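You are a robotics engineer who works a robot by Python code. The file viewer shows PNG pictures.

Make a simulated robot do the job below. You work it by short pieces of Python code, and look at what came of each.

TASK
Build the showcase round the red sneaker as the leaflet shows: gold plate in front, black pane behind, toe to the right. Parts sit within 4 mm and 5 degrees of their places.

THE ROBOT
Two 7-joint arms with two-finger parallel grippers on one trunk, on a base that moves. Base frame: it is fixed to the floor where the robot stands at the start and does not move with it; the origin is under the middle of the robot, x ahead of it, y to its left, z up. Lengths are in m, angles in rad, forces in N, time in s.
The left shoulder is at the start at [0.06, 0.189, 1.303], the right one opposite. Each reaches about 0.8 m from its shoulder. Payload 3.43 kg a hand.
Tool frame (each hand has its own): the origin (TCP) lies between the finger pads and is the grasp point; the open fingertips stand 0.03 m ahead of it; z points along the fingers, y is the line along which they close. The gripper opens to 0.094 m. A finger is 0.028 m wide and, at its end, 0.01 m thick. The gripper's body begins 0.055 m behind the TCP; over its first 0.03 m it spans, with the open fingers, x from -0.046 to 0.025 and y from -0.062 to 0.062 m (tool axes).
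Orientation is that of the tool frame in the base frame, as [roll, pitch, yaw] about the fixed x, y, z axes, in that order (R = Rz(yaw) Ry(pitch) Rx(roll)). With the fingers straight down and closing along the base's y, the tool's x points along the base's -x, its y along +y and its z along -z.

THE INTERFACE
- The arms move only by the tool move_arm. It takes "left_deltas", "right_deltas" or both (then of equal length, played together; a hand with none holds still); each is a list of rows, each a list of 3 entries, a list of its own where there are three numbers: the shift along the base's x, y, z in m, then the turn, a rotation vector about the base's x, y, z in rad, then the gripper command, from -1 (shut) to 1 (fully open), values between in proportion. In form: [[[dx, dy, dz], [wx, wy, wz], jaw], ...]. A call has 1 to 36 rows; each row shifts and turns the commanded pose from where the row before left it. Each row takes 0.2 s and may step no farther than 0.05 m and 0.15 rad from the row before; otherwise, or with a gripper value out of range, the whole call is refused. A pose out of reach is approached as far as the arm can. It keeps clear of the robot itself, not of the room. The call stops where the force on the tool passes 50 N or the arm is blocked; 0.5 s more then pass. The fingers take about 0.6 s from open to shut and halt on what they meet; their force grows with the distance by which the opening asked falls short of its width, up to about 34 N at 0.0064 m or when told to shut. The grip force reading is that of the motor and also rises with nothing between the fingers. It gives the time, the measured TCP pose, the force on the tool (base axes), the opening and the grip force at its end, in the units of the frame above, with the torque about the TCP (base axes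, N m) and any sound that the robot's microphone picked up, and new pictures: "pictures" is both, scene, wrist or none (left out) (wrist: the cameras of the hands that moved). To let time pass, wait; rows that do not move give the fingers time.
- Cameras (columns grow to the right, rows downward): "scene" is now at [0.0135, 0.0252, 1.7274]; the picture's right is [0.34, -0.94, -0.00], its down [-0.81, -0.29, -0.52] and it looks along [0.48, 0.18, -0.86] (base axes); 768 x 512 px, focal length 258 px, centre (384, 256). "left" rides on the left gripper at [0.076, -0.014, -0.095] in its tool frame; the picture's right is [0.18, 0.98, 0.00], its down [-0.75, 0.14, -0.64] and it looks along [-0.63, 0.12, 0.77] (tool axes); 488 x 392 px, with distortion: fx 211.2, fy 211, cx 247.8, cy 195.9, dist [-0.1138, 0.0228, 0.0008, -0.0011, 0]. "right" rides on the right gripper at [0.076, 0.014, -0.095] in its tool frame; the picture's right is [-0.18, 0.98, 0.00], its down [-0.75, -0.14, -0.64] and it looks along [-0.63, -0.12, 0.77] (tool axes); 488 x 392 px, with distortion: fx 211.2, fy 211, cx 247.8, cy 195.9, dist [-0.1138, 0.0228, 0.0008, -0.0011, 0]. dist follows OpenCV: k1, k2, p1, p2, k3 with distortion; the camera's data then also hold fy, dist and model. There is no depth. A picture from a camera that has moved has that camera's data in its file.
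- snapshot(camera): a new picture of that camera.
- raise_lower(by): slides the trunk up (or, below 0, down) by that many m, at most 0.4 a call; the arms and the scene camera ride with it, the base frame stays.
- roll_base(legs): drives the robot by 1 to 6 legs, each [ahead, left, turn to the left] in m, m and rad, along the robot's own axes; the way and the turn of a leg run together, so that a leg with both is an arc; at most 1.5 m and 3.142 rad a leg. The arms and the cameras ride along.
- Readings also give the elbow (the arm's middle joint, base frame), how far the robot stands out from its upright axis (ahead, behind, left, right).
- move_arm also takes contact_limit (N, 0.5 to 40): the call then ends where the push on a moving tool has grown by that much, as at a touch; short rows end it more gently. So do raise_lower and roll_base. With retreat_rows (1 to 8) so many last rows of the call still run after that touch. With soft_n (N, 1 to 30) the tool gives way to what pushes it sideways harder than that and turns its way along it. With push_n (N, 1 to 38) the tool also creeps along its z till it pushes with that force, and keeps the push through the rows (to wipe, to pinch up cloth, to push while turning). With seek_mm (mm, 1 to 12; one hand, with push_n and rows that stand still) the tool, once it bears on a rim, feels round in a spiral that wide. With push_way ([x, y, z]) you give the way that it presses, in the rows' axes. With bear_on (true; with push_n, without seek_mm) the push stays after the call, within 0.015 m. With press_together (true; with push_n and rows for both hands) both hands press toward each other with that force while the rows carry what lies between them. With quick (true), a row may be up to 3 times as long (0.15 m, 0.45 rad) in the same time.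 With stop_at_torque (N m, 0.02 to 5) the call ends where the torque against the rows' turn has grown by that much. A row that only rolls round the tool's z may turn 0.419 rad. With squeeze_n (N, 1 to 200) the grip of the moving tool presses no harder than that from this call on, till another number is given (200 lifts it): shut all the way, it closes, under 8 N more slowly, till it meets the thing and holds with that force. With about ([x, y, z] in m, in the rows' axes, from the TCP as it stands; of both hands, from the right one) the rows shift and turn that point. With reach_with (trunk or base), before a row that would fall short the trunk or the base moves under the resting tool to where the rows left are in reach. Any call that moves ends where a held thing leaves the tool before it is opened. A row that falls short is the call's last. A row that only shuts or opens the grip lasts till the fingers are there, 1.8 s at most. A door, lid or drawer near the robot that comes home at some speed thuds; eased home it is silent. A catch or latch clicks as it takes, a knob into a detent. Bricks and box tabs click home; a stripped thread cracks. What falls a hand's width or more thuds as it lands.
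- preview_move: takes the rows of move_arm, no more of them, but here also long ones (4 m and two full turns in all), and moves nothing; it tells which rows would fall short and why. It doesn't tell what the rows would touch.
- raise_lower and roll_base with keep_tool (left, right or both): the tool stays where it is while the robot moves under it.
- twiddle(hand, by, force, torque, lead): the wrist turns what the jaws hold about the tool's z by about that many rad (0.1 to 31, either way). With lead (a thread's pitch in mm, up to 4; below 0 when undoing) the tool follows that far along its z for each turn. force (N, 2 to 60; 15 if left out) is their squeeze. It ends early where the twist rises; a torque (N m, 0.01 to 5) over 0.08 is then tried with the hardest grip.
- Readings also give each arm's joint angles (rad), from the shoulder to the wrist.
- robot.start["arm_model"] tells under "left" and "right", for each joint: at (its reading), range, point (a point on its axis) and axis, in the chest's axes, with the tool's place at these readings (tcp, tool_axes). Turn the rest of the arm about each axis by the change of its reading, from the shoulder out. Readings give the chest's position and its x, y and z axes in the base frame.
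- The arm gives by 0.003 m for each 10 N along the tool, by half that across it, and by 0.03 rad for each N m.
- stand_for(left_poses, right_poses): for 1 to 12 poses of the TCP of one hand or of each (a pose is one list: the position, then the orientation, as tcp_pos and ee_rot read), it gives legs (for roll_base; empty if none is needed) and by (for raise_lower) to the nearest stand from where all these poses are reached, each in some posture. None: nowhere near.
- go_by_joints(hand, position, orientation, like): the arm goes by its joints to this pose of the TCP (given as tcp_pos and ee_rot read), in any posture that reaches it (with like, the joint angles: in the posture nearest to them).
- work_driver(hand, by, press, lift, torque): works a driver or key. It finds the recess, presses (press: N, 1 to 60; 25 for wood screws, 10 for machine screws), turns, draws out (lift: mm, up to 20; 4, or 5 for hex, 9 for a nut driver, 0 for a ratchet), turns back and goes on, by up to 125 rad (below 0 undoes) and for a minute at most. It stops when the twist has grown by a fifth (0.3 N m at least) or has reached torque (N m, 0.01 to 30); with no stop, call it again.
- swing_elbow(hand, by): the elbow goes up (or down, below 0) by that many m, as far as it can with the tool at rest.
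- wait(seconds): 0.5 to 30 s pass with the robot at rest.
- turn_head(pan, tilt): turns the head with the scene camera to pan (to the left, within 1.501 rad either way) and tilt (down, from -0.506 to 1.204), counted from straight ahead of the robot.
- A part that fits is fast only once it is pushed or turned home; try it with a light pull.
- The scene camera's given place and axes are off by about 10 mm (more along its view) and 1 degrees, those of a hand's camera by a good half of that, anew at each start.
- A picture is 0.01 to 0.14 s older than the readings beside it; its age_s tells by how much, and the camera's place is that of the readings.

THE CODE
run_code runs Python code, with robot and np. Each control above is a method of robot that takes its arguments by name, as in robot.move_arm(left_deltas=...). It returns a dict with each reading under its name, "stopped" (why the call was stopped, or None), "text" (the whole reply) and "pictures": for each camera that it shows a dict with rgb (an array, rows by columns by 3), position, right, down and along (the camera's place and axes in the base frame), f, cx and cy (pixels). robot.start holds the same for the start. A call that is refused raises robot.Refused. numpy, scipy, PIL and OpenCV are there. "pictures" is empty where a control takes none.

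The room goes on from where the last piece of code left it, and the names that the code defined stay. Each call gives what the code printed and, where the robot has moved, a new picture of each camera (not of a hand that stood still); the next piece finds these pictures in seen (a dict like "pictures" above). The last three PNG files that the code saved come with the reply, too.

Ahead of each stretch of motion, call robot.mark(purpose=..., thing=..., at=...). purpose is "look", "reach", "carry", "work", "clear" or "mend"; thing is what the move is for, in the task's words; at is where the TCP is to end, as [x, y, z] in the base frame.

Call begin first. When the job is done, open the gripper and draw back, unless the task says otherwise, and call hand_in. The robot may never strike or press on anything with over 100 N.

Request:
begin()

```text
The code runs in /workdir/runs/start0.
time_s: 0.0
left_tcp_pos: [0.3716, 0.2567, 1.1352]
left_ee_rot: [-3.141, -0.002, -3.141]
left_contact_force: [0.0, 0.2, 0.2]
left_torque: [-0.01, 0.04, 0.0]
left_width: 0.0941
left_grasp_force: 0.1
left_joint angles: [0.216, 0.264, 0.356, 2.042, 0.0, 0.478, -0.216]
left_elbow: [0.2189, 0.2248, 1.564]
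right_tcp_pos: [0.3674, -0.3758, 1.0644]
right_ee_rot: [-3.139, -0.001, 3.14]
right_contact_force: [-0.2, 0.4, 0.4]
right_torque: [0.0, 0.0, -0.01]
right_width: 0.0941
right_grasp_force: 0.1
right_joint angles: [0.552, 0.464, 0.503, 1.784, 0.0, 0.389, -0.55]
right_elbow: [0.2499, -0.307, 1.5054]
trunk travel left (down, up): [-0.875, 0.115]
robot x, y, heading: [0.0023, 0.0027, 0.003]
stands out: [0.42, 0.23, 0.319, 0.438]
chest position: [0.0018, -0.0001, 1.3035]
chest axes: [[1.0, 0.0, -0.0014], [0.0, 1.0, 0.0004], [0.0014, -0.0004, 1.0]]
head pan, tilt: [0.347, 1.028]
at 0 s; pictures: scene, right, left
```

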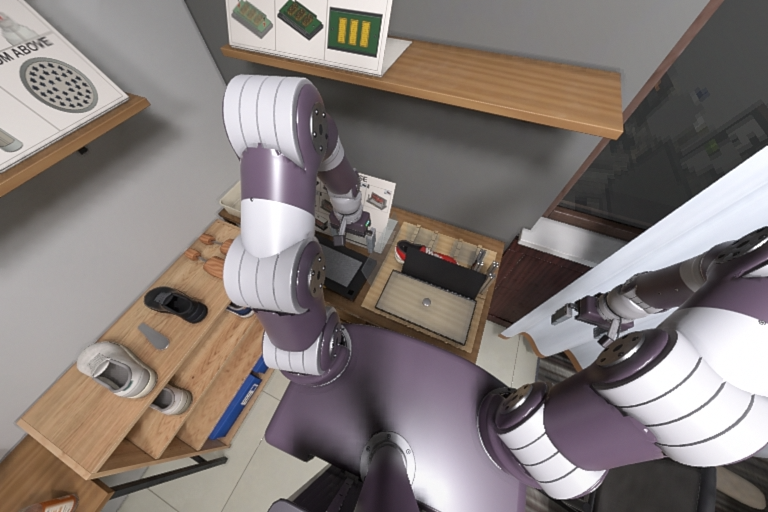

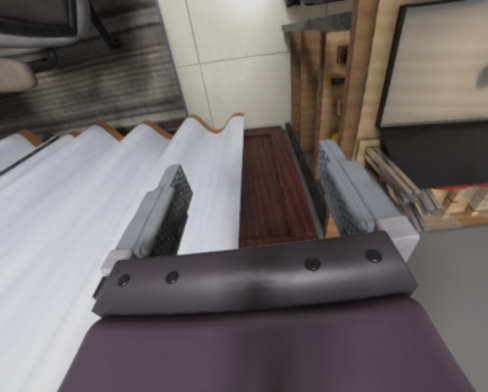

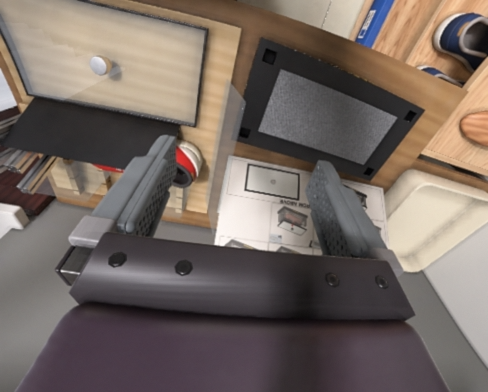

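```python
from PIL import Image
import cv2, os
print(robot.start.keys())
P=robot.start['pictures']
for k,v in P.items():
    print(k,{a:(b if a!='rgb' else b.shape) for a,b in v.items()})
def crop(p,box,s,name):
    rgb=p['rgb'] if isinstance(p,dict) else p
    im=Image.fromarray(rgb).crop(box); im=im.resize((int(im.width*s),int(im.height*s)),Image.LANCZOS); im.save(name)
crop(P['scene'],(290,160,520,370),5,'a.png')
crop(P['left'],(0,0,488,280),3,'b.png')
crop(P['right'],(280,0,488,260),4,'c.png')
print(robot.start['arm_model'])
print(os.getcwd(),os.listdir('.'))
```

```text
dict_keys(['stopped', 'text', 'time_s', 'left_tcp_pos', 'left_ee_rot', 'left_contact_force', 'left_torque', 'left_width', 'left_grasp_force', 'left_joint angles', 'left_elbow', 'right_tcp_pos', 'right_ee_rot', 'right_contact_force', 'right_torque', 'right_width', 'right_grasp_force', 'right_joint angles', 'right_elbow', 'trunk travel left (down, up)', 'robot x, y, heading', 'stands out', 'chest position', 'chest axes', 'head pan, tilt', 'pictures', 'arm_model'])
scene {'position': array([0.0135, 0.0252, 1.7274]), 'right': array([ 3.404e-01, -9.403e-01, -8.000e-04]), 'down': array([-0.8057, -0.2913, -0.5157]), 'along': array([ 0.4847,  0.1762, -0.8568]), 'f': 257.6, 'cx': 384.0, 'cy': 256.0, 'age_s': 0.018, 'rgb': (512, 768, 3)}
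right {'position': array([ 0.291 , -0.3616,  1.1588]), 'right': array([ 1.833e-01,  9.830e-01, -7.000e-04]), 'down': array([ 0.754 , -0.1401,  0.6417]), 'along': array([ 0.6308, -0.1181, -0.7669]), 'f': 211.2, 'cx': 247.8, 'cy': 195.9, 'fy': 211.0, 'dist': array([-0.1138,  0.0228,  0.0008, -0.0011,  0.    ]), 'model': 'radial', 'age_s': 0.028, 'rgb': (392, 488, 3)}
left {'position': array([0.2951, 0.2424, 1.2303]), 'right': array([-1.840e-01,  9.829e-01,  6.000e-04]), 'down': array([0.7532, 0.1406, 0.6427]), 'along': array([ 0.6316,  0.1187, -0.7661]), 'f': 211.2, 'cx': 247.8, 'cy': 195.9, 'fy': 211.0, 'dist': array([-0.1138,  0.0228,  0.0008, -0.0011,  0.    ]), 'model': 'radial', 'age_s': 0.041, 'rgb': (392, 488, 3)}
{'left': {'at': [0.21712, 0.26407, 0.35657, 2.04291, 0.0, 0.47752, -0.21729], 'range': [[-2.25147, 2.25147], [-0.31416, 2.70526], [-0.45379, 1.65806], [0.03491, 2.56563], [-2.86234, 2.86234], [-2.00713, 0.95993], [-3.00197, 3.00197]], 'point': [[0.0583, 0.1893, -0.0996], [0.0582, 0.1893, 0.0004], [0.0984, 0.1983, 0.1537], [0.216, 0.2243, 0.2629], [0.285, 0.2395, 0.2021], [0.3679, 0.2577, 0.0389], [0.368, 0.2577, -0.0311]], 'axis': [[-0.0014, 0.0004, 1.0], [-0.2155, 0.9765, -0.0007], [-0.2155, 0.9765, -0.0007], [-0.2155, 0.9765, -0.0007], [-0.4505, -0.0988, 0.8873], [-0.2155, 0.9765, -0.0007], [-0.0018, 0.0003, 1.0]], 'slides': [False, False, False, False, False, False, False], 'tcp': [0.3683, 0.2576, -0.1661], 'tool_axes': [[-1.0, 0.0, -0.0018], [0.0, 1.0, -0.0003], [0.0018, -0.0003, -1.0]]}, 'right': {'at': [0.55065, 0.46461, 0.50213, 1.7832, -0.0007, 0.38903, -0.55013], 'range': [[-2.25147, 2.25147], [-0.31416, 2.70526], [-0.45379, 1.65806], [0.03491, 2.56563], [-2.86234, 2.86234], [-2.00713, 0.95993], [-3.00197, 3.00197]], 'point': [[0.0583, -0.1884, -0.0994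], [0.0582, -0.1883, 0.0006], [0.1186, -0.2255, 0.1426], [0.2467, -0.3041, 0.2044], [0.3022, -0.3382, 0.1378], [0.3623, -0.375, -0.0321], [0.3625, -0.3752, -0.1021]], 'axis': [[0.0014, -0.0004, -1.0], [0.5233, 0.8522, 0.0004], [0.5233, 0.8522, 0.0004], [0.5233, 0.8522, 0.0004], [0.3265, -0.2001, -0.9238], [0.5227, 0.8525, 0.0001], [0.0034, -0.0019, -1.0]], 'slides': [False, False, False, False, False, False, False], 'tcp': [0.363, -0.3754, -0.2371], 'tool_axes': [[-1.0, -0.0001, -0.0034], [-0.0001, 1.0, -0.0019], [0.0034, -0.0019, -1.0]]}}
/workdir/runs/start0 ['now.json', '.link', '.new', 'a.png', '.mark', 'c.png', '.shown', 'printed.txt', 'pics', 'b.png']
at 0 s; pictures: a.png, b.png, c.png
```

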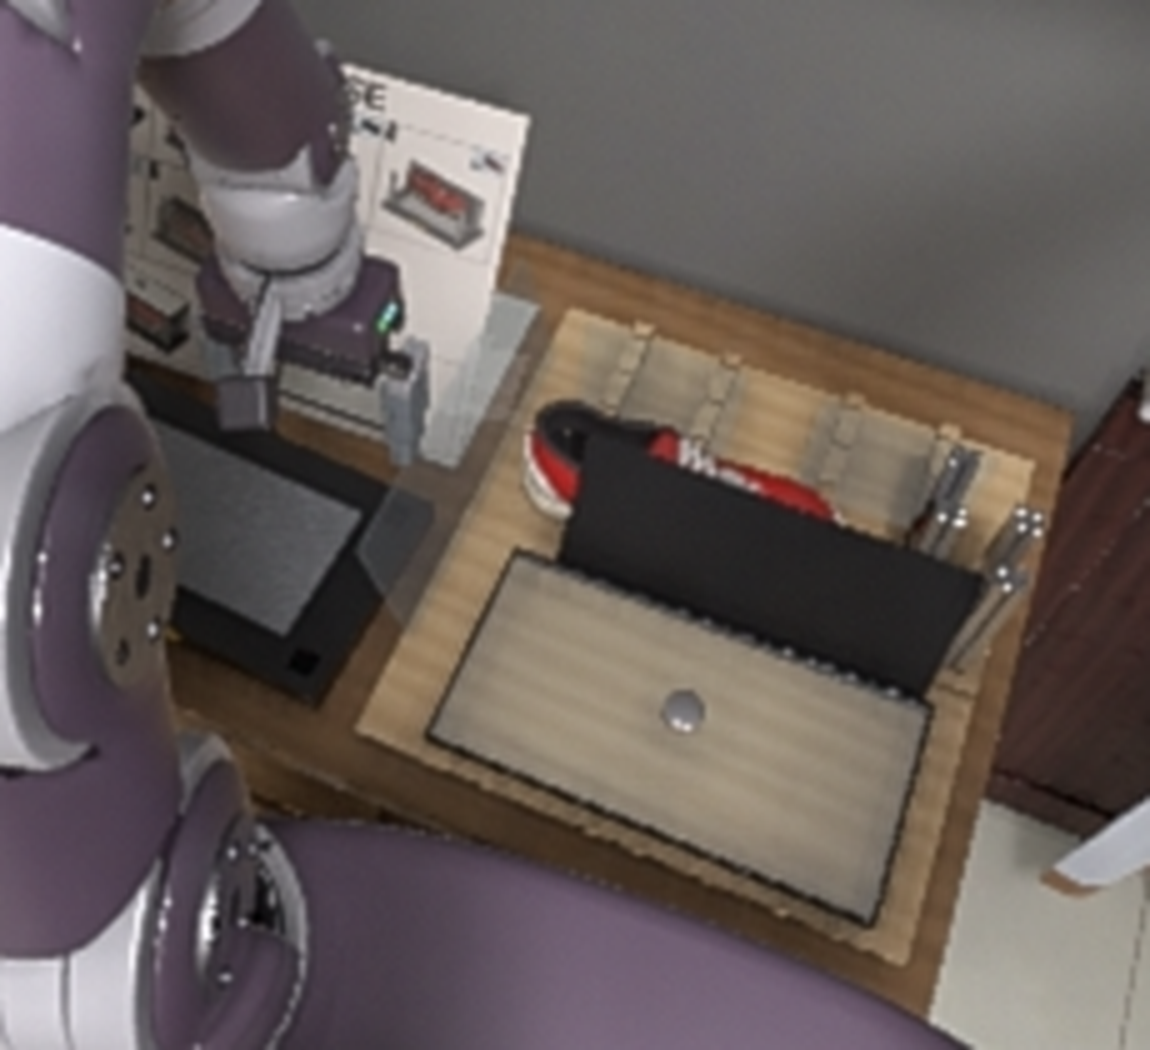

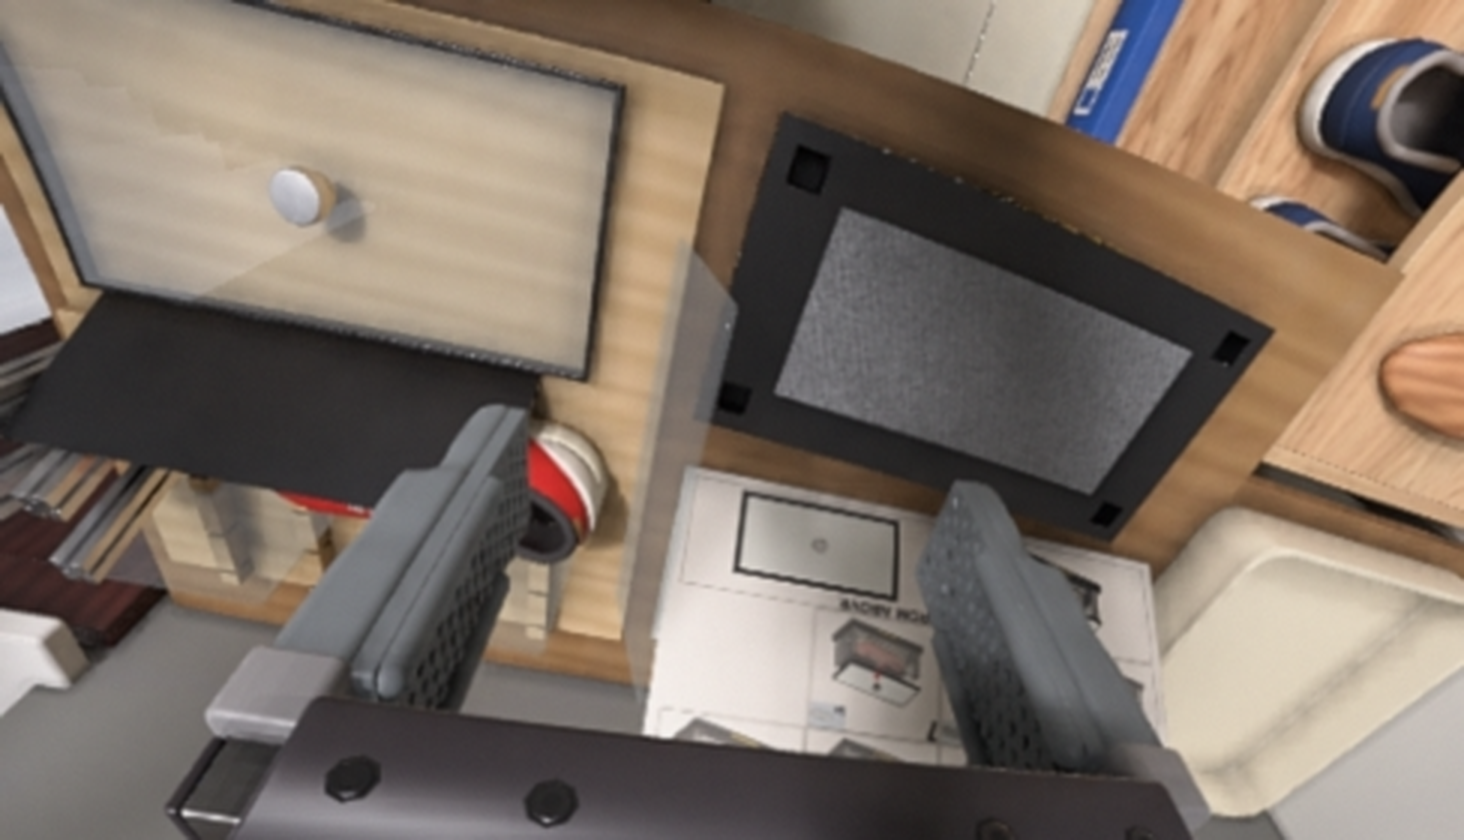

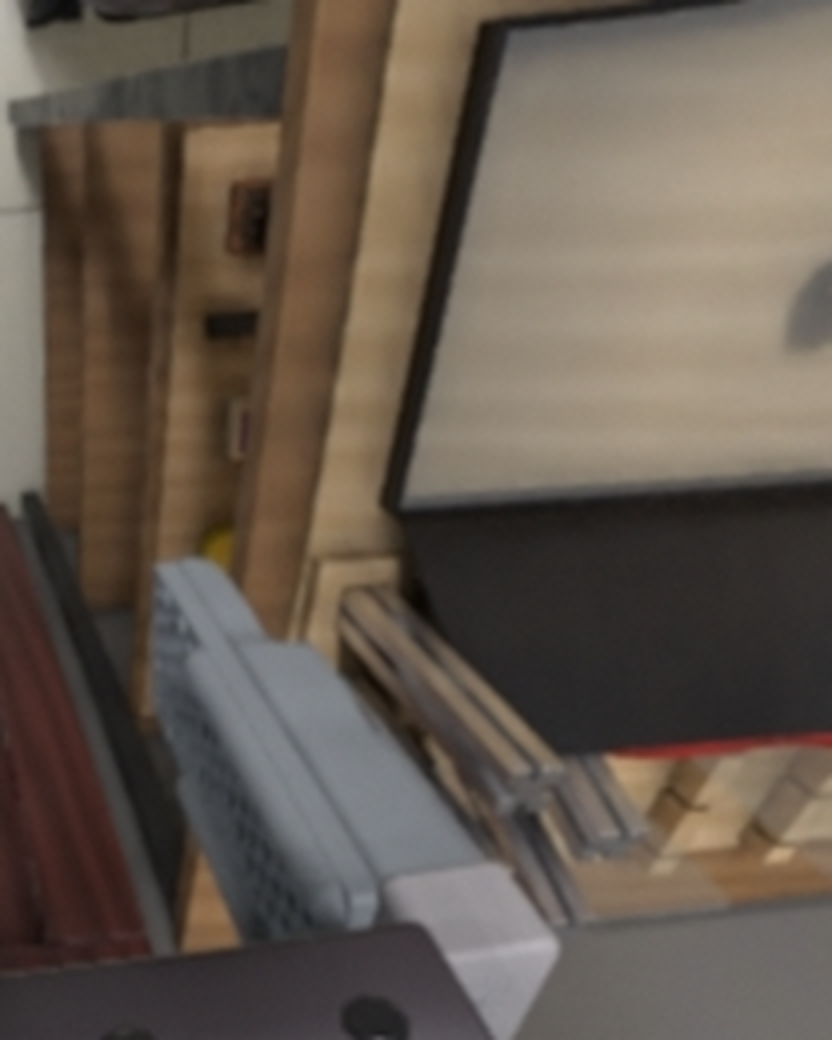

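```python
from scipy.spatial.transform import Rotation as Rot
np.set_printoptions(precision=4,suppress=True,linewidth=160)
def Kof(p):
    return np.array([[p['f'],0,p['cx']],[0,p.get('fy',p['f']),p['cy']],[0,0,1.]])
def Rof(p):
    return np.stack([p['right'],p['down'],p['along']],1)
def ray(p,uv):
    uv=np.array(uv,float).reshape(-1,1,2)
    d=p.get('dist',None)
    n=cv2.undistortPointsIter(uv,Kof(p),np.array(d) if d is not None else np.zeros(5),None,None,(3,100,1e-9)).reshape(-1,2)
    v=np.c_[n,np.ones(len(n))]@Rof(p).T
    v/=np.linalg.norm(v,axis=1,keepdims=True)
    return v[0] if len(v)==1 else v
def proj(p,X):
    X=np.array(X,float).reshape(-1,3)
    c=(X-p['position'])@Rof(p)
    d=p.get('dist',None)
    uv,_=cv2.projectPoints(c,np.zeros(3),np.zeros(3),Kof(p),np.array(d) if d is not None else np.zeros(5))
    uv=uv.reshape(-1,2)
    return uv[0] if len(uv)==1 else uv
def onz(p,uv,z):
    v=ray(p,uv); o=p['position']
    if v.ndim==1: return o+v*(z-o[2])/v[2]
    return o+v*((z-o[2])/v[:,2])[:,None]
def tri(*obs):
    A=np.zeros((3,3));b=np.zeros(3)
    for p,uv in obs:
        v=ray(p,uv);M=np.eye(3)-np.outer(v,v);A+=M;b+=M@p['position']
    X=np.linalg.solve(A,b)
    return X,[np.round(proj(p,X)-np.array(uv),1) for p,uv in obs]
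S0=P['scene'];L0=P['left'];R0=P['right']
sa=lambda x,y:(290+x/5-.5,160+y/5-.5)
lb=lambda x,y:(x/3-.5,y/3-.5)
rc=lambda x,y:(280+x/4-.5,y/4-.5)
print('knob',tri((S0,sa(683,710)),(L0,lb(297,196))))
print('lid near left',tri((S0,sa(428,735)),(L0,lb(624,88))))
print('lid far left',tri((S0,sa(517,551)),(L0,lb(586,378))))
print('lid far right',tri((S0,sa(933,706)),(L0,lb(82,284)),(R0,rc(387,512))))
print('lid near right',tri((S0,sa(872,925)),(R0,rc(482,22))))
print('tray near left',tri((S0,sa(357,731)),(L0,lb(724,84))))
print('plinth near right',tri((S0,sa(319,705)),(L0,lb(785,113))))
print('socket nr',tri((S0,sa(304,660)),(L0,lb(809,168))))
print('mat nr',tri((S0,sa(285,634)),(L0,lb(843,207))))
print('mat fr',tri((S0,sa(361,512)),(L0,lb(775,394))))
print('leaflet br',tri((S0,sa(425,460)),(L0,lb(690,467))))
print('black top right',tri((S0,sa(985,577)),(L0,lb(5,435))))
print('post near right top',tri((S0,sa(1008,578)),(R0,rc(530,795))))
```

```text
knob (array([ 0.382 , -0.0006,  0.8397]), [array([-0.6,  0.9]), array([-0.8,  2.3])])
lid near left (array([0.3074, 0.1737, 0.8182]), [array([-1.7,  0.8]), array([-3.3,  2.8])])
lid far left (array([0.4867, 0.1612, 0.7949]), [array([-0.6,  1. ]), array([-0.8,  2.1])])
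lid far right (array([ 0.4558, -0.1724,  0.8243]), [array([-1. ,  0.4]), array([-1.3,  1.6]), array([-1. , -0.4])])
lid near right (array([ 0.2889, -0.1632,  0.8218]), [array([-0. , -0.3]), array([-0.2, -0.8])])
tray near left (array([0.2954, 0.2257, 0.8127]), [array([-1.7,  0.5]), array([-3.5,  2. ])])
plinth near right (array([0.3026, 0.2597, 0.8195]), [array([-1.9,  0.3]), array([-4.1,  1.7])])
socket nr (array([0.3243, 0.2773, 0.843 ]), [array([-1.6,  0.3]), array([-3.5,  1.3])])
mat nr (array([0.3392, 0.2997, 0.8425]), [array([-1.6,  0.1]), array([-3.6,  1.1])])
mat fr (array([0.4687, 0.2926, 0.8109]), [array([-1.1,  0.9]), array([-1.9,  2.2])])
leaflet br (array([0.5046, 0.2447, 0.8647]), [array([-0.3,  0.8]), array([-0.3,  1.6])])
black top right (array([ 0.5213, -0.1743,  0.9127]), [array([-0.2,  0.7]), array([0.1, 1.4])])
post near right top (array([ 0.499 , -0.1773,  0.9597]), [array([-0. ,  0.1]), array([-0. ,  0.2])])
at 0 s; pictures: none, as the robot has not moved
```

```python
def onplane(p,uv,n,d):
    v=ray(p,uv);o=p['position'];n=np.array(n,float)
    return o+v*(d-n@o)/(n@v)
for z in (0.80,):
    print('table far right',onz(S0,sa(1070,408),z),'far mid',onz(S0,sa(510,228),z),'near',onz(S0,sa(920,1020),z),onz(S0,sa(180,770),z))
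    print('leaf br',onz(S0,sa(425,460),z),onz(L0,lb(690,467),z),'bl',onz(L0,lb(1150,563),z))
    print('plinth',onz(L0,[lb(785,113),lb(1274,328),lb(1113,540),lb(695,420)],z+0.03))
    print('tray',onz(S0,[sa(357,731),sa(570,308),sa(1035,462),sa(905,965)],z+0.01))
for x in (0.6,0.65,0.7): print('leaf top right',onplane(S0,sa(530,118),[1,0,0],x))
for x in (0.72,0.76,0.8):
    b=onplane(S0,(415,41),[1,0,0],x);b2=onplane(S0,(620,73),[1,0,0],x);print('shelf',b,b2,onz(S0,(623,131),b2[2]),onz(S0,(222,47),b2[2]))
crop(S0,(200,0,640,280),3,'a.png')
```

```text
table far right [ 0.7861 -0.2474  0.8   ] far mid [0.8167 0.2787 0.8   ] near [ 0.2442 -0.2101  0.8   ] [0.2307 0.3351 0.8   ]
leaf br [0.5454 0.2615 0.8   ] [0.5373 0.2452 0.8   ] bl [0.5524 0.6617 0.8   ]
plinth [[0.2988 0.2651 0.83  ]
 [0.3387 0.6071 0.83  ]
 [0.5196 0.5864 0.83  ]
 [0.4838 0.2436 0.83  ]]
tray [[ 0.3001  0.2212  0.81  ]
 [ 0.7358  0.1936  0.81  ]
 [ 0.7118 -0.2231  0.81  ]
 [ 0.2731 -0.192   0.81  ]]
leaf top right [0.6    0.1998 1.1546]
leaf top right [0.65   0.2147 1.1058]
leaf top right [0.7    0.2295 1.0569]
shelf [0.72   0.2057 1.4759] [ 0.72   -0.2217  1.4739] [ 0.5108 -0.2064  1.4739] [0.5486 0.6063 1.4739]
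shelf [0.76   0.216  1.4617] [ 0.76   -0.2356  1.4596] [ 0.539  -0.2195  1.4596] [0.5789 0.6392 1.4596]
shelf [0.8    0.2262 1.4474] [ 0.8    -0.2496  1.4452] [ 0.5672 -0.2326  1.4452] [0.6092 0.6722 1.4452]
at 0 s; pictures: a.png
```

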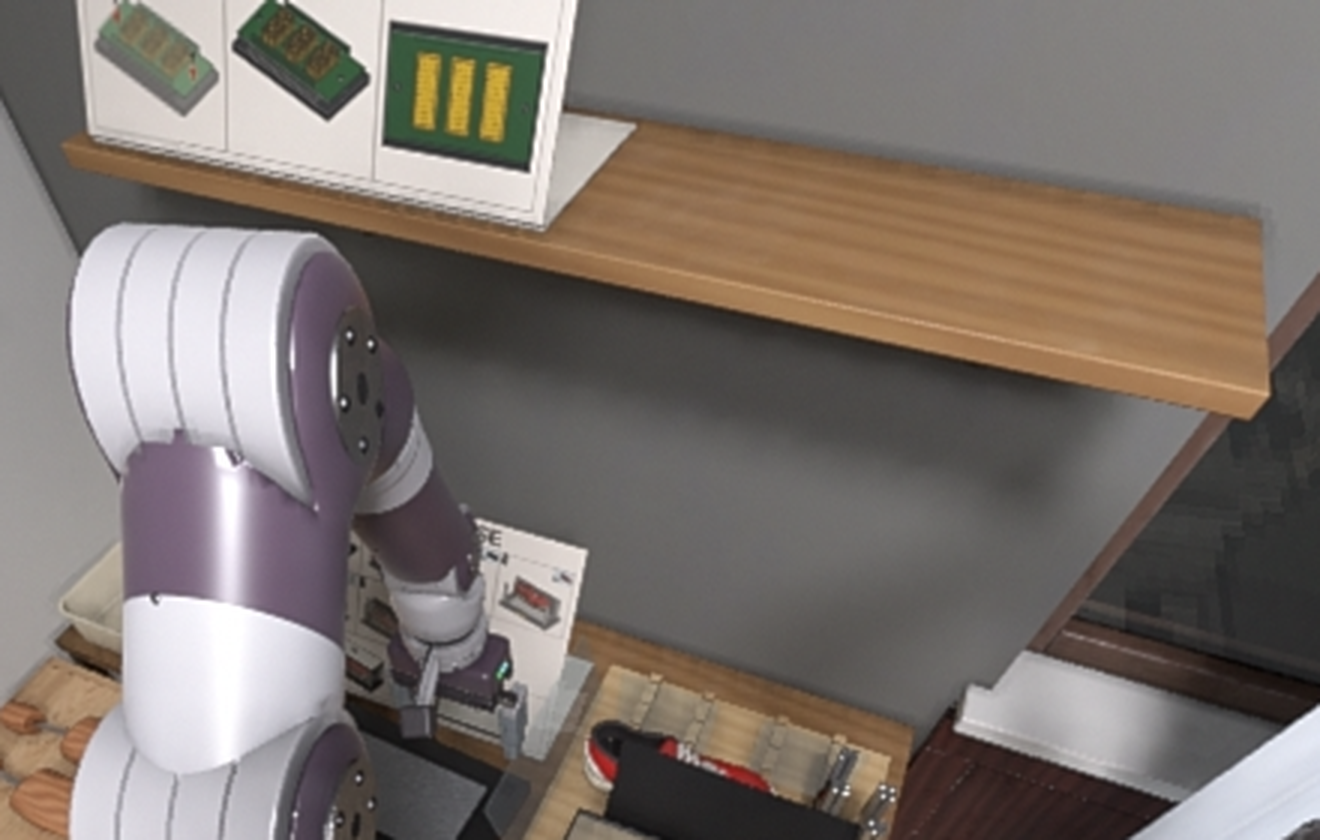

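```python
ST=dict(robot.start)
LOG=[]
def upd(r):
    global ST
    ST=r;LOG.append(r);return r
def pose(h):
    return np.array(ST[h+'_tcp_pos'],float),Rot.from_euler('xyz',ST[h+'_ee_rot'])
RD=Rot.from_matrix(np.diag([-1.,1,-1]))
def ori(yaw=0,pitch=0,roll=0):
    # degrees; fingers down, then tipped forward (pitch) / sideways (roll), then turned about base z
    return Rot.from_euler('z',yaw,degrees=True)*Rot.from_euler('x',roll,degrees=True)*Rot.from_euler('y',-pitch,degrees=True)*RD
JAW={'left':1.0,'right':1.0}
def jaw_of(w): return float(np.clip(2*w/0.094-1,-1,1))
def plan(h,wps,step=0.035,rstep=0.11,start=None,blend=0.03,n=None,minrows=2):
    """wps: list of (pos,Rot or None,jaw or None). Smooth rows through the waypoints."""
    p0,r0=pose(h) if start is None else start
    Ps=[np.array(p0,float)];Rs=[r0];Js=[JAW[h]]
    for w in wps:
        w=list(w)+[None]*(3-len(w))
        Ps.append(Ps[-1] if w[0] is None else np.array(w[0],float));Rs.append(Rs[-1] if w[1] is None else w[1]);Js.append(Js[-1] if w[2] is None else w[2])
    L=[max(np.linalg.norm(Ps[i+1]-Ps[i])/step,(Rs[i+1]*Rs[i].inv()).magnitude()/rstep,1e-3) for i in range(len(Ps)-1)]
    c=np.r_[0,np.cumsum(L)];T=c[-1]
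    def at(s):
        s=min(max(s,0),T);i=min(np.searchsorted(c,s,side='right')-1,len(L)-1);u=(s-c[i])/L[i]
        return Ps[i]+(Ps[i+1]-Ps[i])*u,Rot.from_rotvec((Rs[i+1]*Rs[i].inv()).as_rotvec()*u)*Rs[i],Js[i]+(Js[i+1]-Js[i])*u
    N=max(int(np.ceil(T+1.0)),minrows) if n is None else n
    w=np.ones(N)
    if N>=4: w[0]=0.5;w[-1]=0.4
    ss=np.cumsum(w)/w.sum()*T
    rows=[];pp,pr=Ps[0],Rs[0]
    for k,s in enumerate(ss):
        p,r,j=at(s)
        if k<N-1 and blend>0:
            d=min(blend/step,s,T-s)
            p=np.mean([at(s+e)[0] for e in np.linspace(-d,d,5)],0)
        rows.append([(p-pp).tolist(),(r*pr.inv()).as_rotvec().tolist(),float(j)]);pp,pr=p,r
    return rows
def show(r,hs=('left','right')):
    print('t',r['time_s'],'stopped',r['stopped'])
    for h in hs:
        print(h,'pos',np.array(r[h+'_tcp_pos']),'rot',np.round(np.degrees(r[h+'_ee_rot']),2),'F',r[h+'_contact_force'],'T',r[h+'_torque'],'w',r[h+'_width'],'g',r[h+'_grasp_force'],'\n   q',r[h+'_joint angles'],'elb',r[h+'_elbow'])
    for k in r:
        if 'sound' in k or 'heard' in k or 'mean' in k: print(k,r[k])
def go(h,wps,pics=None,kw={},extra=[],**k):
    rows=plan(h,wps,**k)+extra
    a={h+'_deltas':rows};a.update(kw)
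    if pics: a['pictures']=pics
    r=upd(robot.move_arm(**a));JAW[h]=rows[-1][2];show(r,(h,));return r
def prev(h,wps,**k):
    r=robot.preview_move(**{h+'_deltas':plan(h,wps,**k)});print(r['text']);return r
wp=[([0.475,0.45,1.10],ori(0,36),None)]
prev('left',wp)
```

```text
every row is in reach
at 0 s; pictures: scene
```

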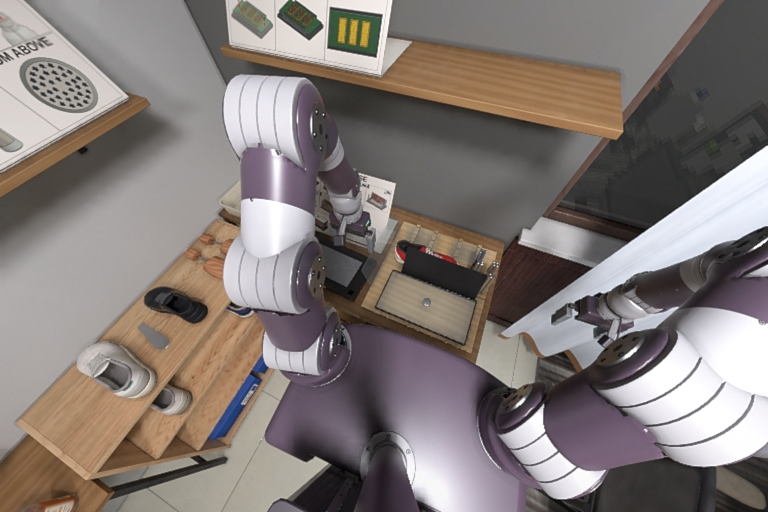

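```python
robot.mark(purpose='look',thing='the leaflet',at=[0.485,0.455,1.10])
r=go('left',[([0.485,0.455,1.10],ori(0,41),None)],pics='both')
L1=r['pictures']['left'];S1=r['pictures']['scene']
Image.fromarray(L1['rgb'][::-1,::-1]).resize((488*3,392*3),Image.LANCZOS).save('a.png')
crop(S1,(240,150,520,370),5,'b.png')
```

```text
t 2.7 stopped None
left pos [0.484  0.4556 1.1006] rot [179.56  41.14 179.79] F [0.6, 0.0, 0.2] T [-0.02, -0.02, 0.01] w 0.0941 g 0.0 
   q [0.745, 0.218, 1.213, 1.038, 1.381, 0.468, -1.963] elb [0.2016, 0.3233, 1.4486]
at 3 s; pictures: scene, left, a.png, b.png
```

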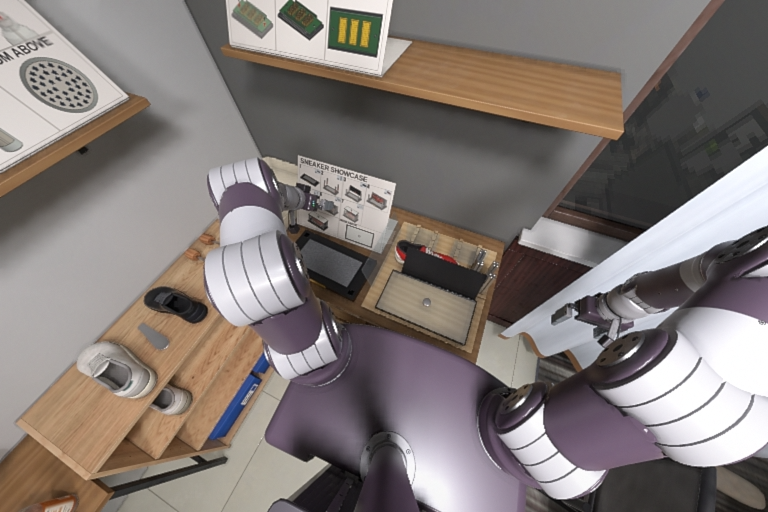

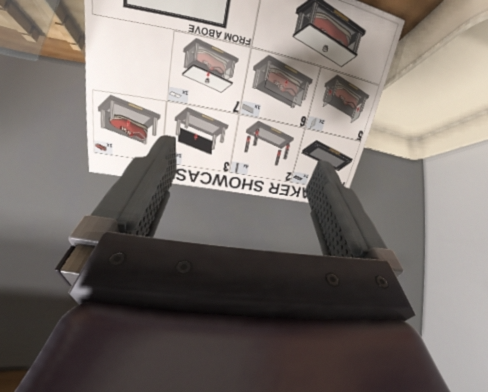

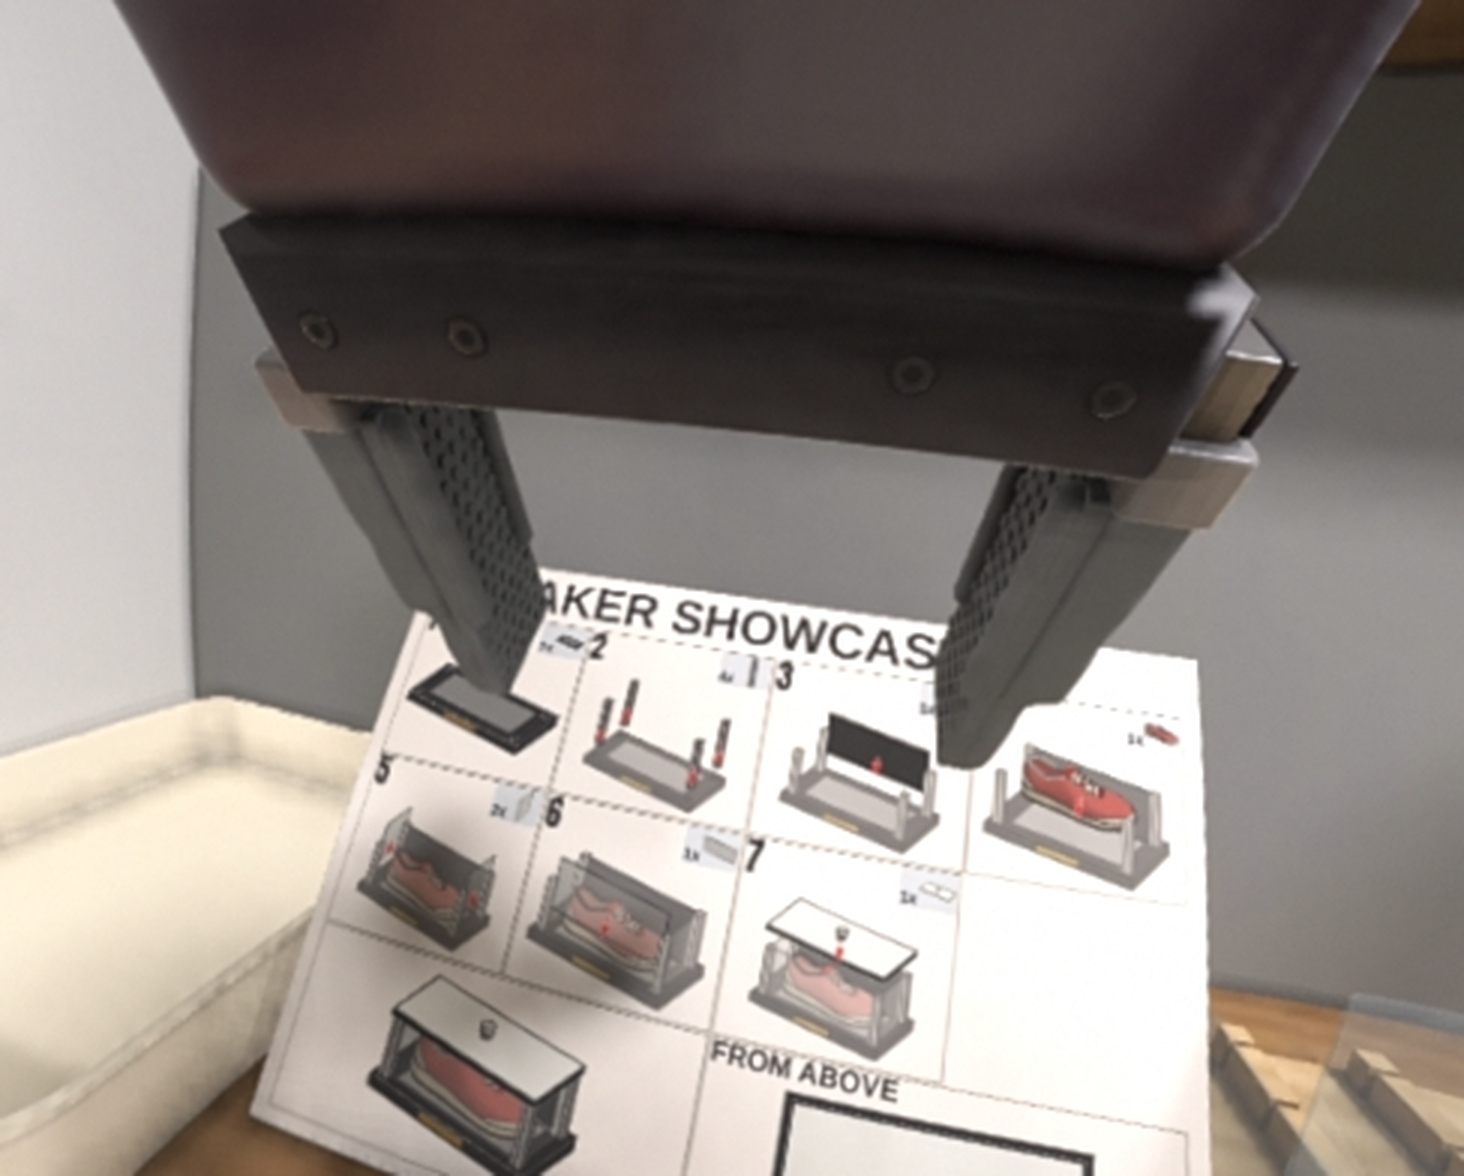

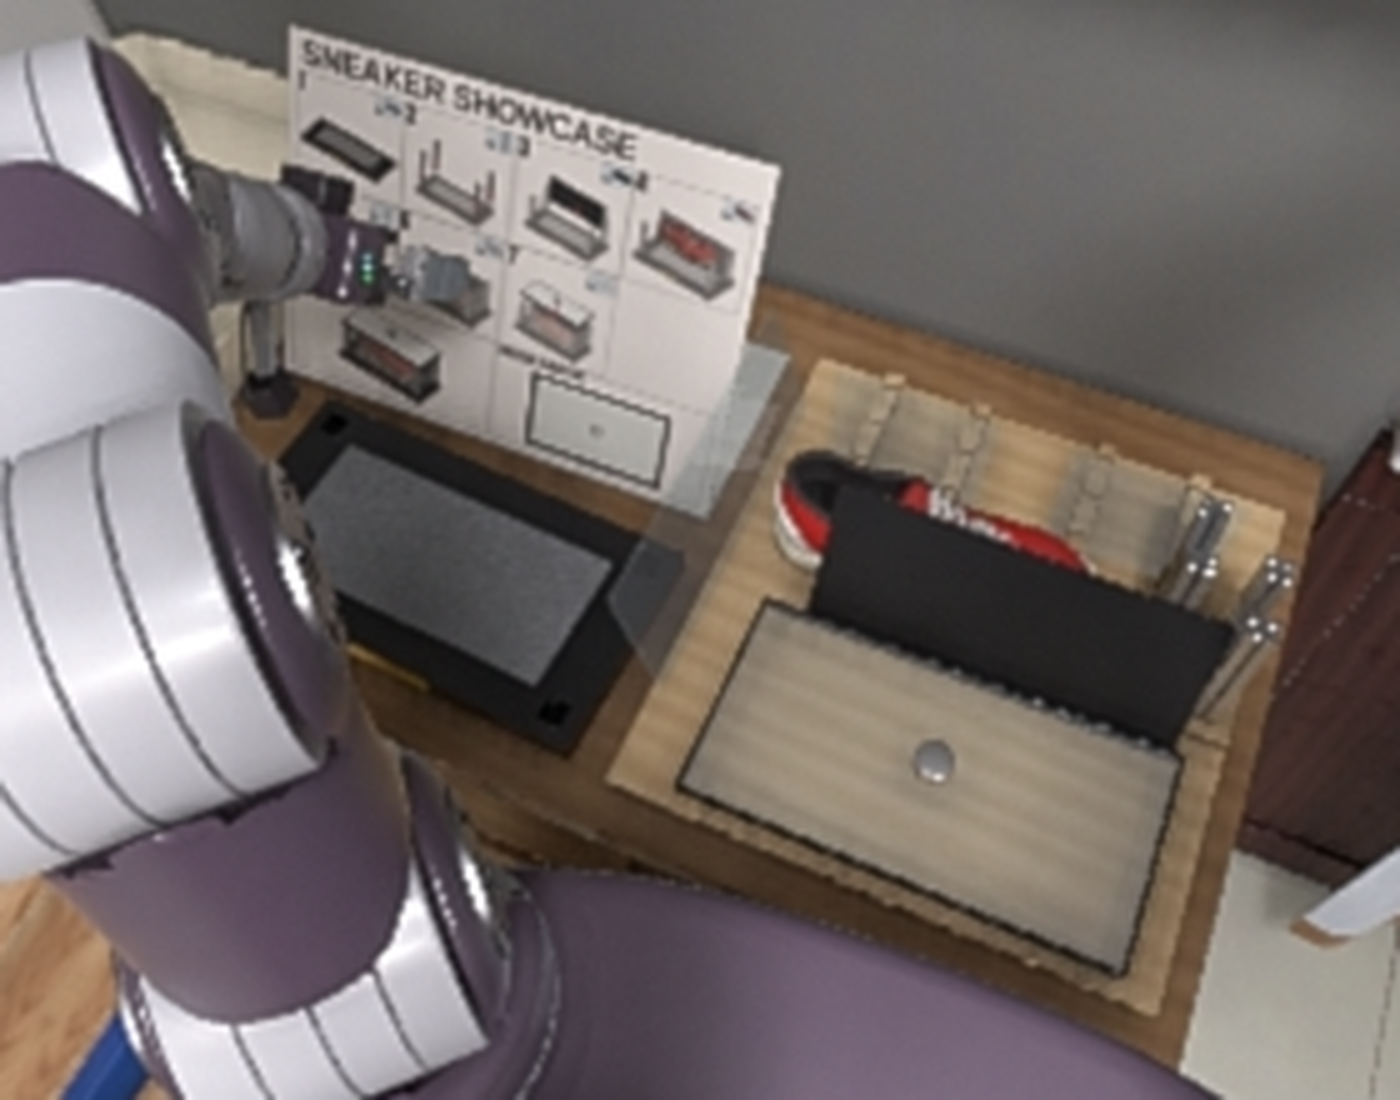

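```python
def avg(cam,n=6):
    ps=[]
    for i in range(n):
        r=robot.snapshot(camera=cam); ps.append(r['pictures'][cam])
    p=dict(ps[-1]);p['f32']=np.mean([q['rgb'].astype(np.float32) for q in ps],0);p['rgb']=np.clip(p['f32']+.5,0,255).astype(np.uint8)
    p['t']=r.get('time_s');return p
L1=avg('left');S1=avg('scene');print(L1['t'],S1['t'])
def view(p,box,s,name,flip=False,gam=1.0,sharp=0,grid=0,pts=None,lines=None):
    x0,y0,x1,y1=box
    a=p['f32'] if 'f32' in p else p['rgb'].astype(np.float32)
    if sharp: a=a+sharp*(a-cv2.GaussianBlur(a,(0,0),1.2))
    a=cv2.resize(a[y0:y1,x0:x1],None,fx=s,fy=s,interpolation=cv2.INTER_CUBIC)
    a=(np.clip(a/255,0,1)**gam*255).astype(np.uint8).copy()
    f=lambda uv:(int(round((uv[0]+.5-x0)*s*16-8)),int(round((uv[1]+.5-y0)*s*16-8)))
    if lines is not None:
        for ln in lines:
            col=(0,255,0)
            if isinstance(ln,tuple): ln,col=ln
            ln=np.array(ln,float)
            for A,B in zip(ln[:-1],ln[1:]):
                uv=proj(p,np.linspace(A,B,12))
                for u,v in zip(uv[:-1],uv[1:]):
                    if np.abs(u).max()<3000 and np.abs(v).max()<3000: cv2.line(a,f(u),f(v),col,1,cv2.LINE_AA,4)
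    if pts is not None:
        for X in pts:
            uv=proj(p,X) if len(X)==3 else X
            cv2.circle(a,f(uv),3*16,(0,255,255),1,cv2.LINE_AA,4)
    if grid:
        for x in range((x0//grid+1)*grid,x1,grid):
            X=int((x+.5-x0)*s);cv2.line(a,(X,0),(X,8),(255,255,0),1);cv2.putText(a,str(x),(X-12,20),0,0.4,(255,255,0),1)
        for y in range((y0//grid+1)*grid,y1,grid):
            Y=int((y+.5-y0)*s);cv2.line(a,(0,Y),(8,Y),(255,255,0),1);cv2.putText(a,str(y),(10,Y+4),0,0.4,(255,255,0),1)
    if flip: a=a[::-1,::-1]
    Image.fromarray(a).save(name)
view(L1,(80,0,400,190),5,'a.png',flip=True,sharp=1.0,gam=1.3)
view(S1,(440,230,520,310),14,'b.png',sharp=0.5)
view(S1,(350,195,450,300),12,'c.png',sharp=0.5,gam=0.8)
```

```text
None None
at 3 s; pictures: a.png, b.png, c.png
```

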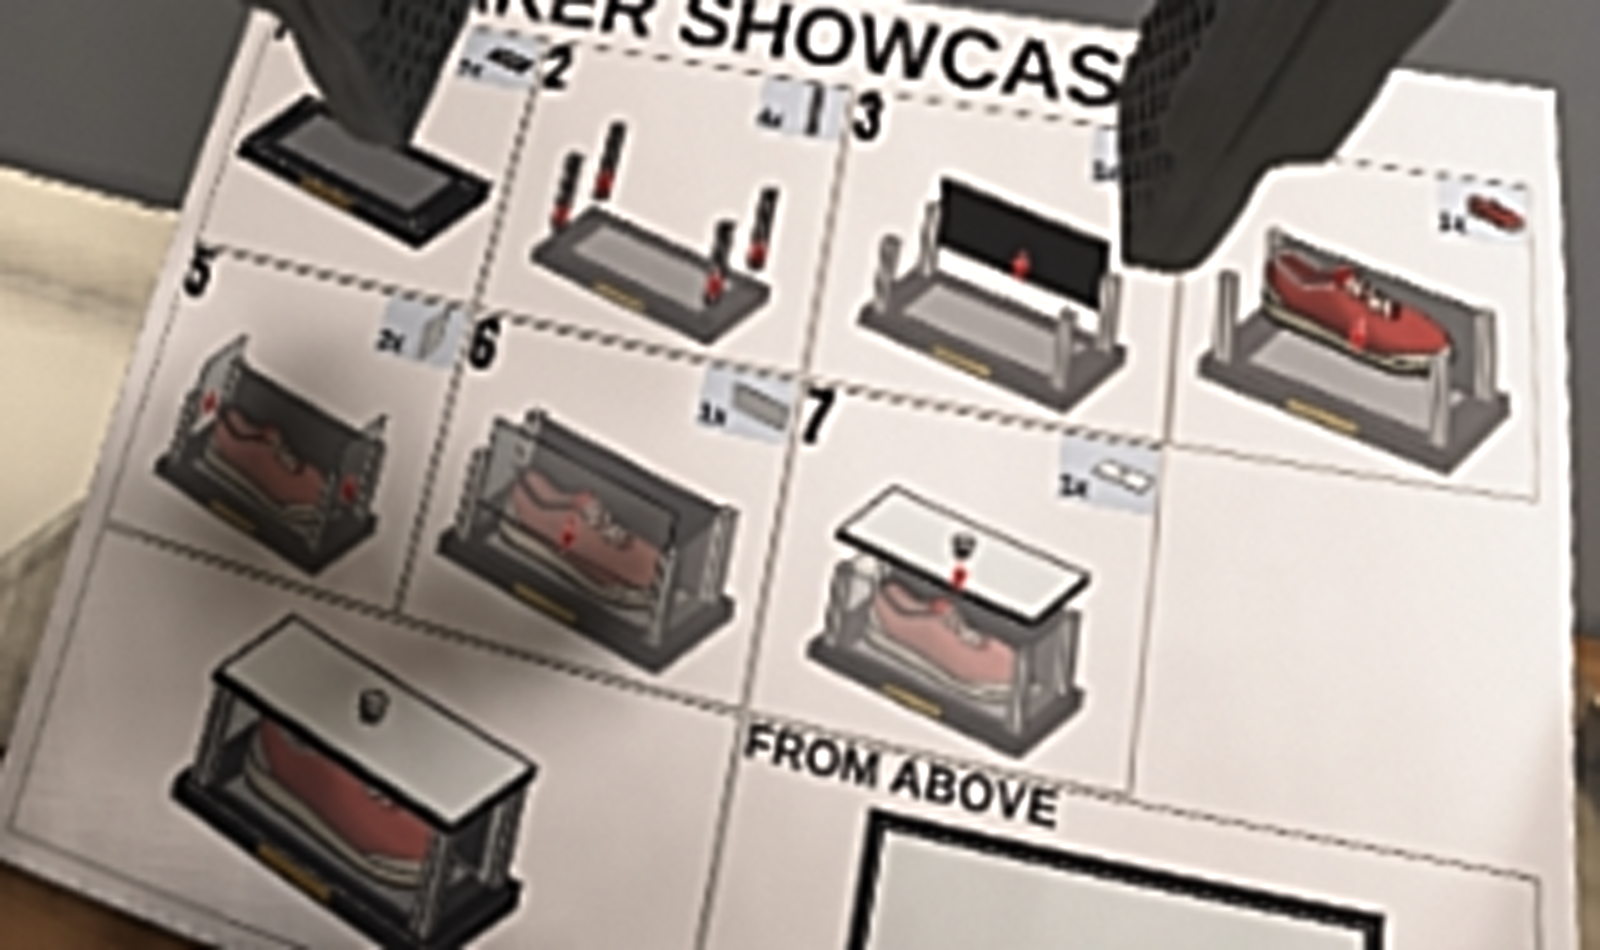

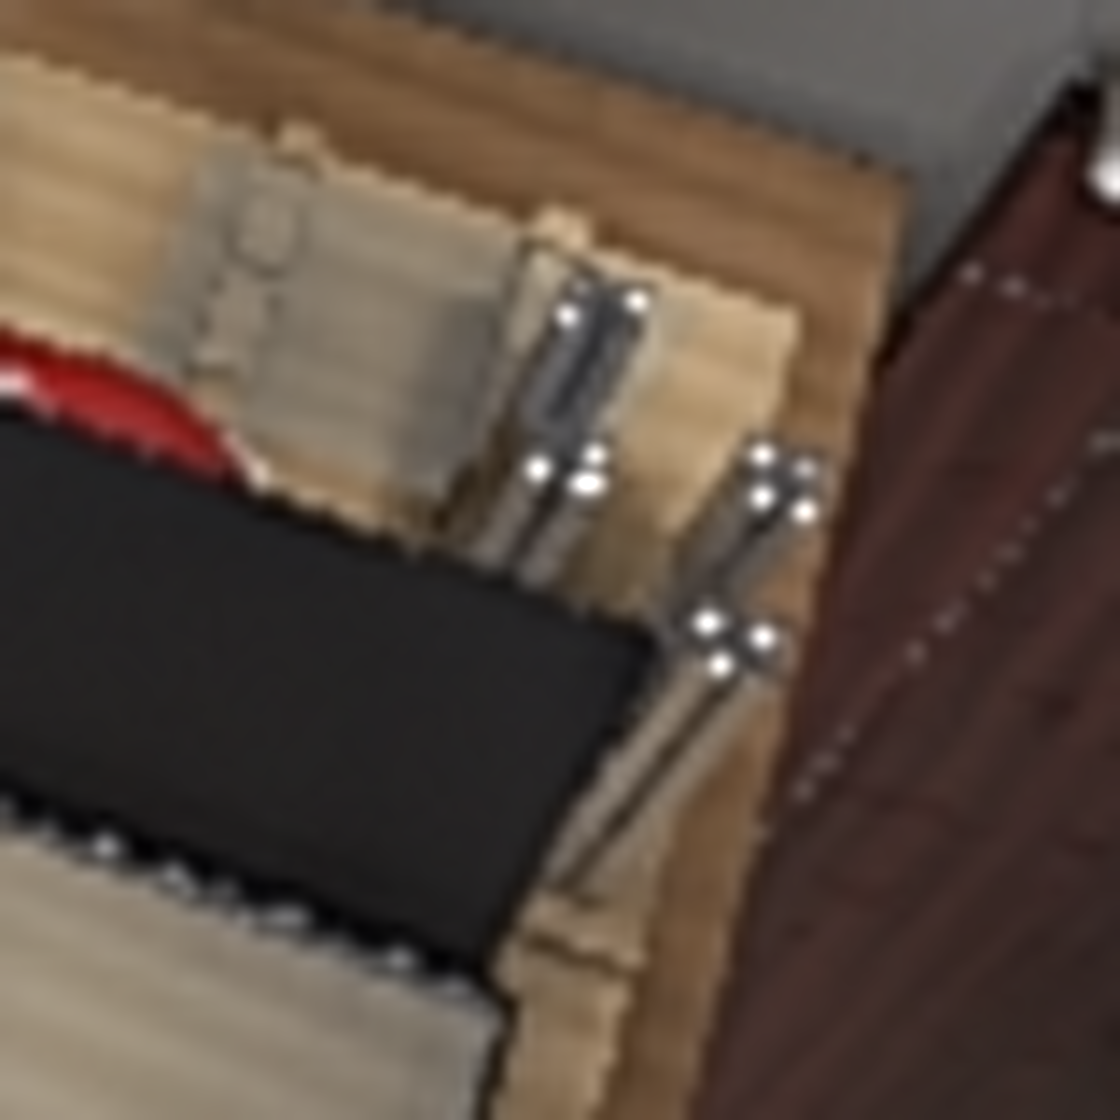

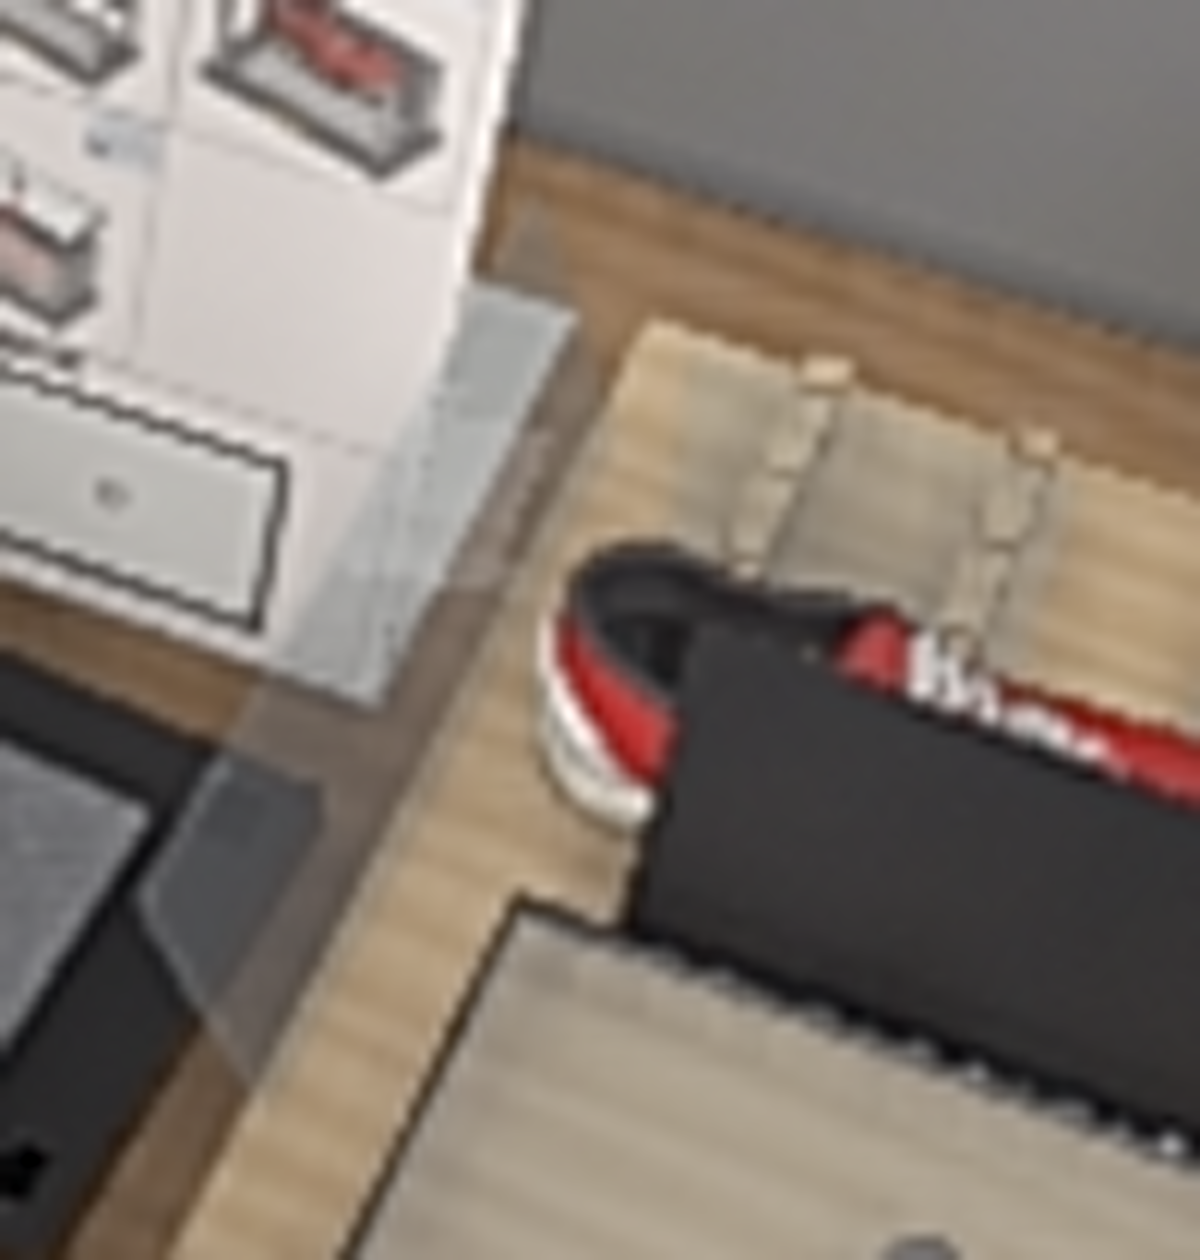

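```python
R0=avg('right')
cc=lambda x,y:(350+x/12-.5,195+y/12-.5)
bb=lambda x,y:(440+x/14-.5,230+y/14-.5)
l1=lambda x,y:(488-x/3-.5,392-y/3-.5)
print('front pane top near',tri((S1,cc(135,895)),(L0,lb(738,305))))
print('front pane bottom near',tri((S1,cc(255,1095)),(L0,lb(681,238))))
print('front pane top far',tri((S1,cc(530,195)),(L0,lb(640,705)),(L1,l1(1350,995))))
print('leaf top right',tri((S1,(240+780/5-.5,150+165/5-.5)),(L1,l1(1197,660))))
for z in (0.96,):
    print('posts',onz(S1,[bb(742,650),bb(783,483),bb(567,468),bb(605,300)],z))
view(R0,(350,120,488,250),9,'a.png',sharp=0.7,grid=10,gam=0.8)
view(L0,(0,120,130,220),10,'b.png',sharp=0.7,grid=10,gam=0.8)
view(L1,(0,0,110,80),10,'c.png',sharp=0.7,grid=10,gam=0.8)
```

```text
front pane top near (array([0.3804, 0.2509, 0.9324]), [array([-1.4,  0.9]), array([-3.3,  2.9])])
front pane bottom near (array([0.3759, 0.2161, 0.8288]), [array([-1.2,  0.8]), array([-2.3,  2.2])])
front pane top far (array([0.6034, 0.2175, 0.9784]), [array([-4. ,  6.4]), array([-9.4, -2.2]), array([18.3, 26.8])])
leaf top right (array([0.6957, 0.2286, 1.0628]), [array([0.1, 0.3]), array([0.4, 0.5])])
posts [[ 0.4976 -0.1816  0.96  ]
 [ 0.547  -0.1848  0.96  ]
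 [ 0.5333 -0.1347  0.96  ]
 [ 0.5853 -0.1359  0.96  ]]
at 3 s; pictures: a.png, b.png, c.png
```

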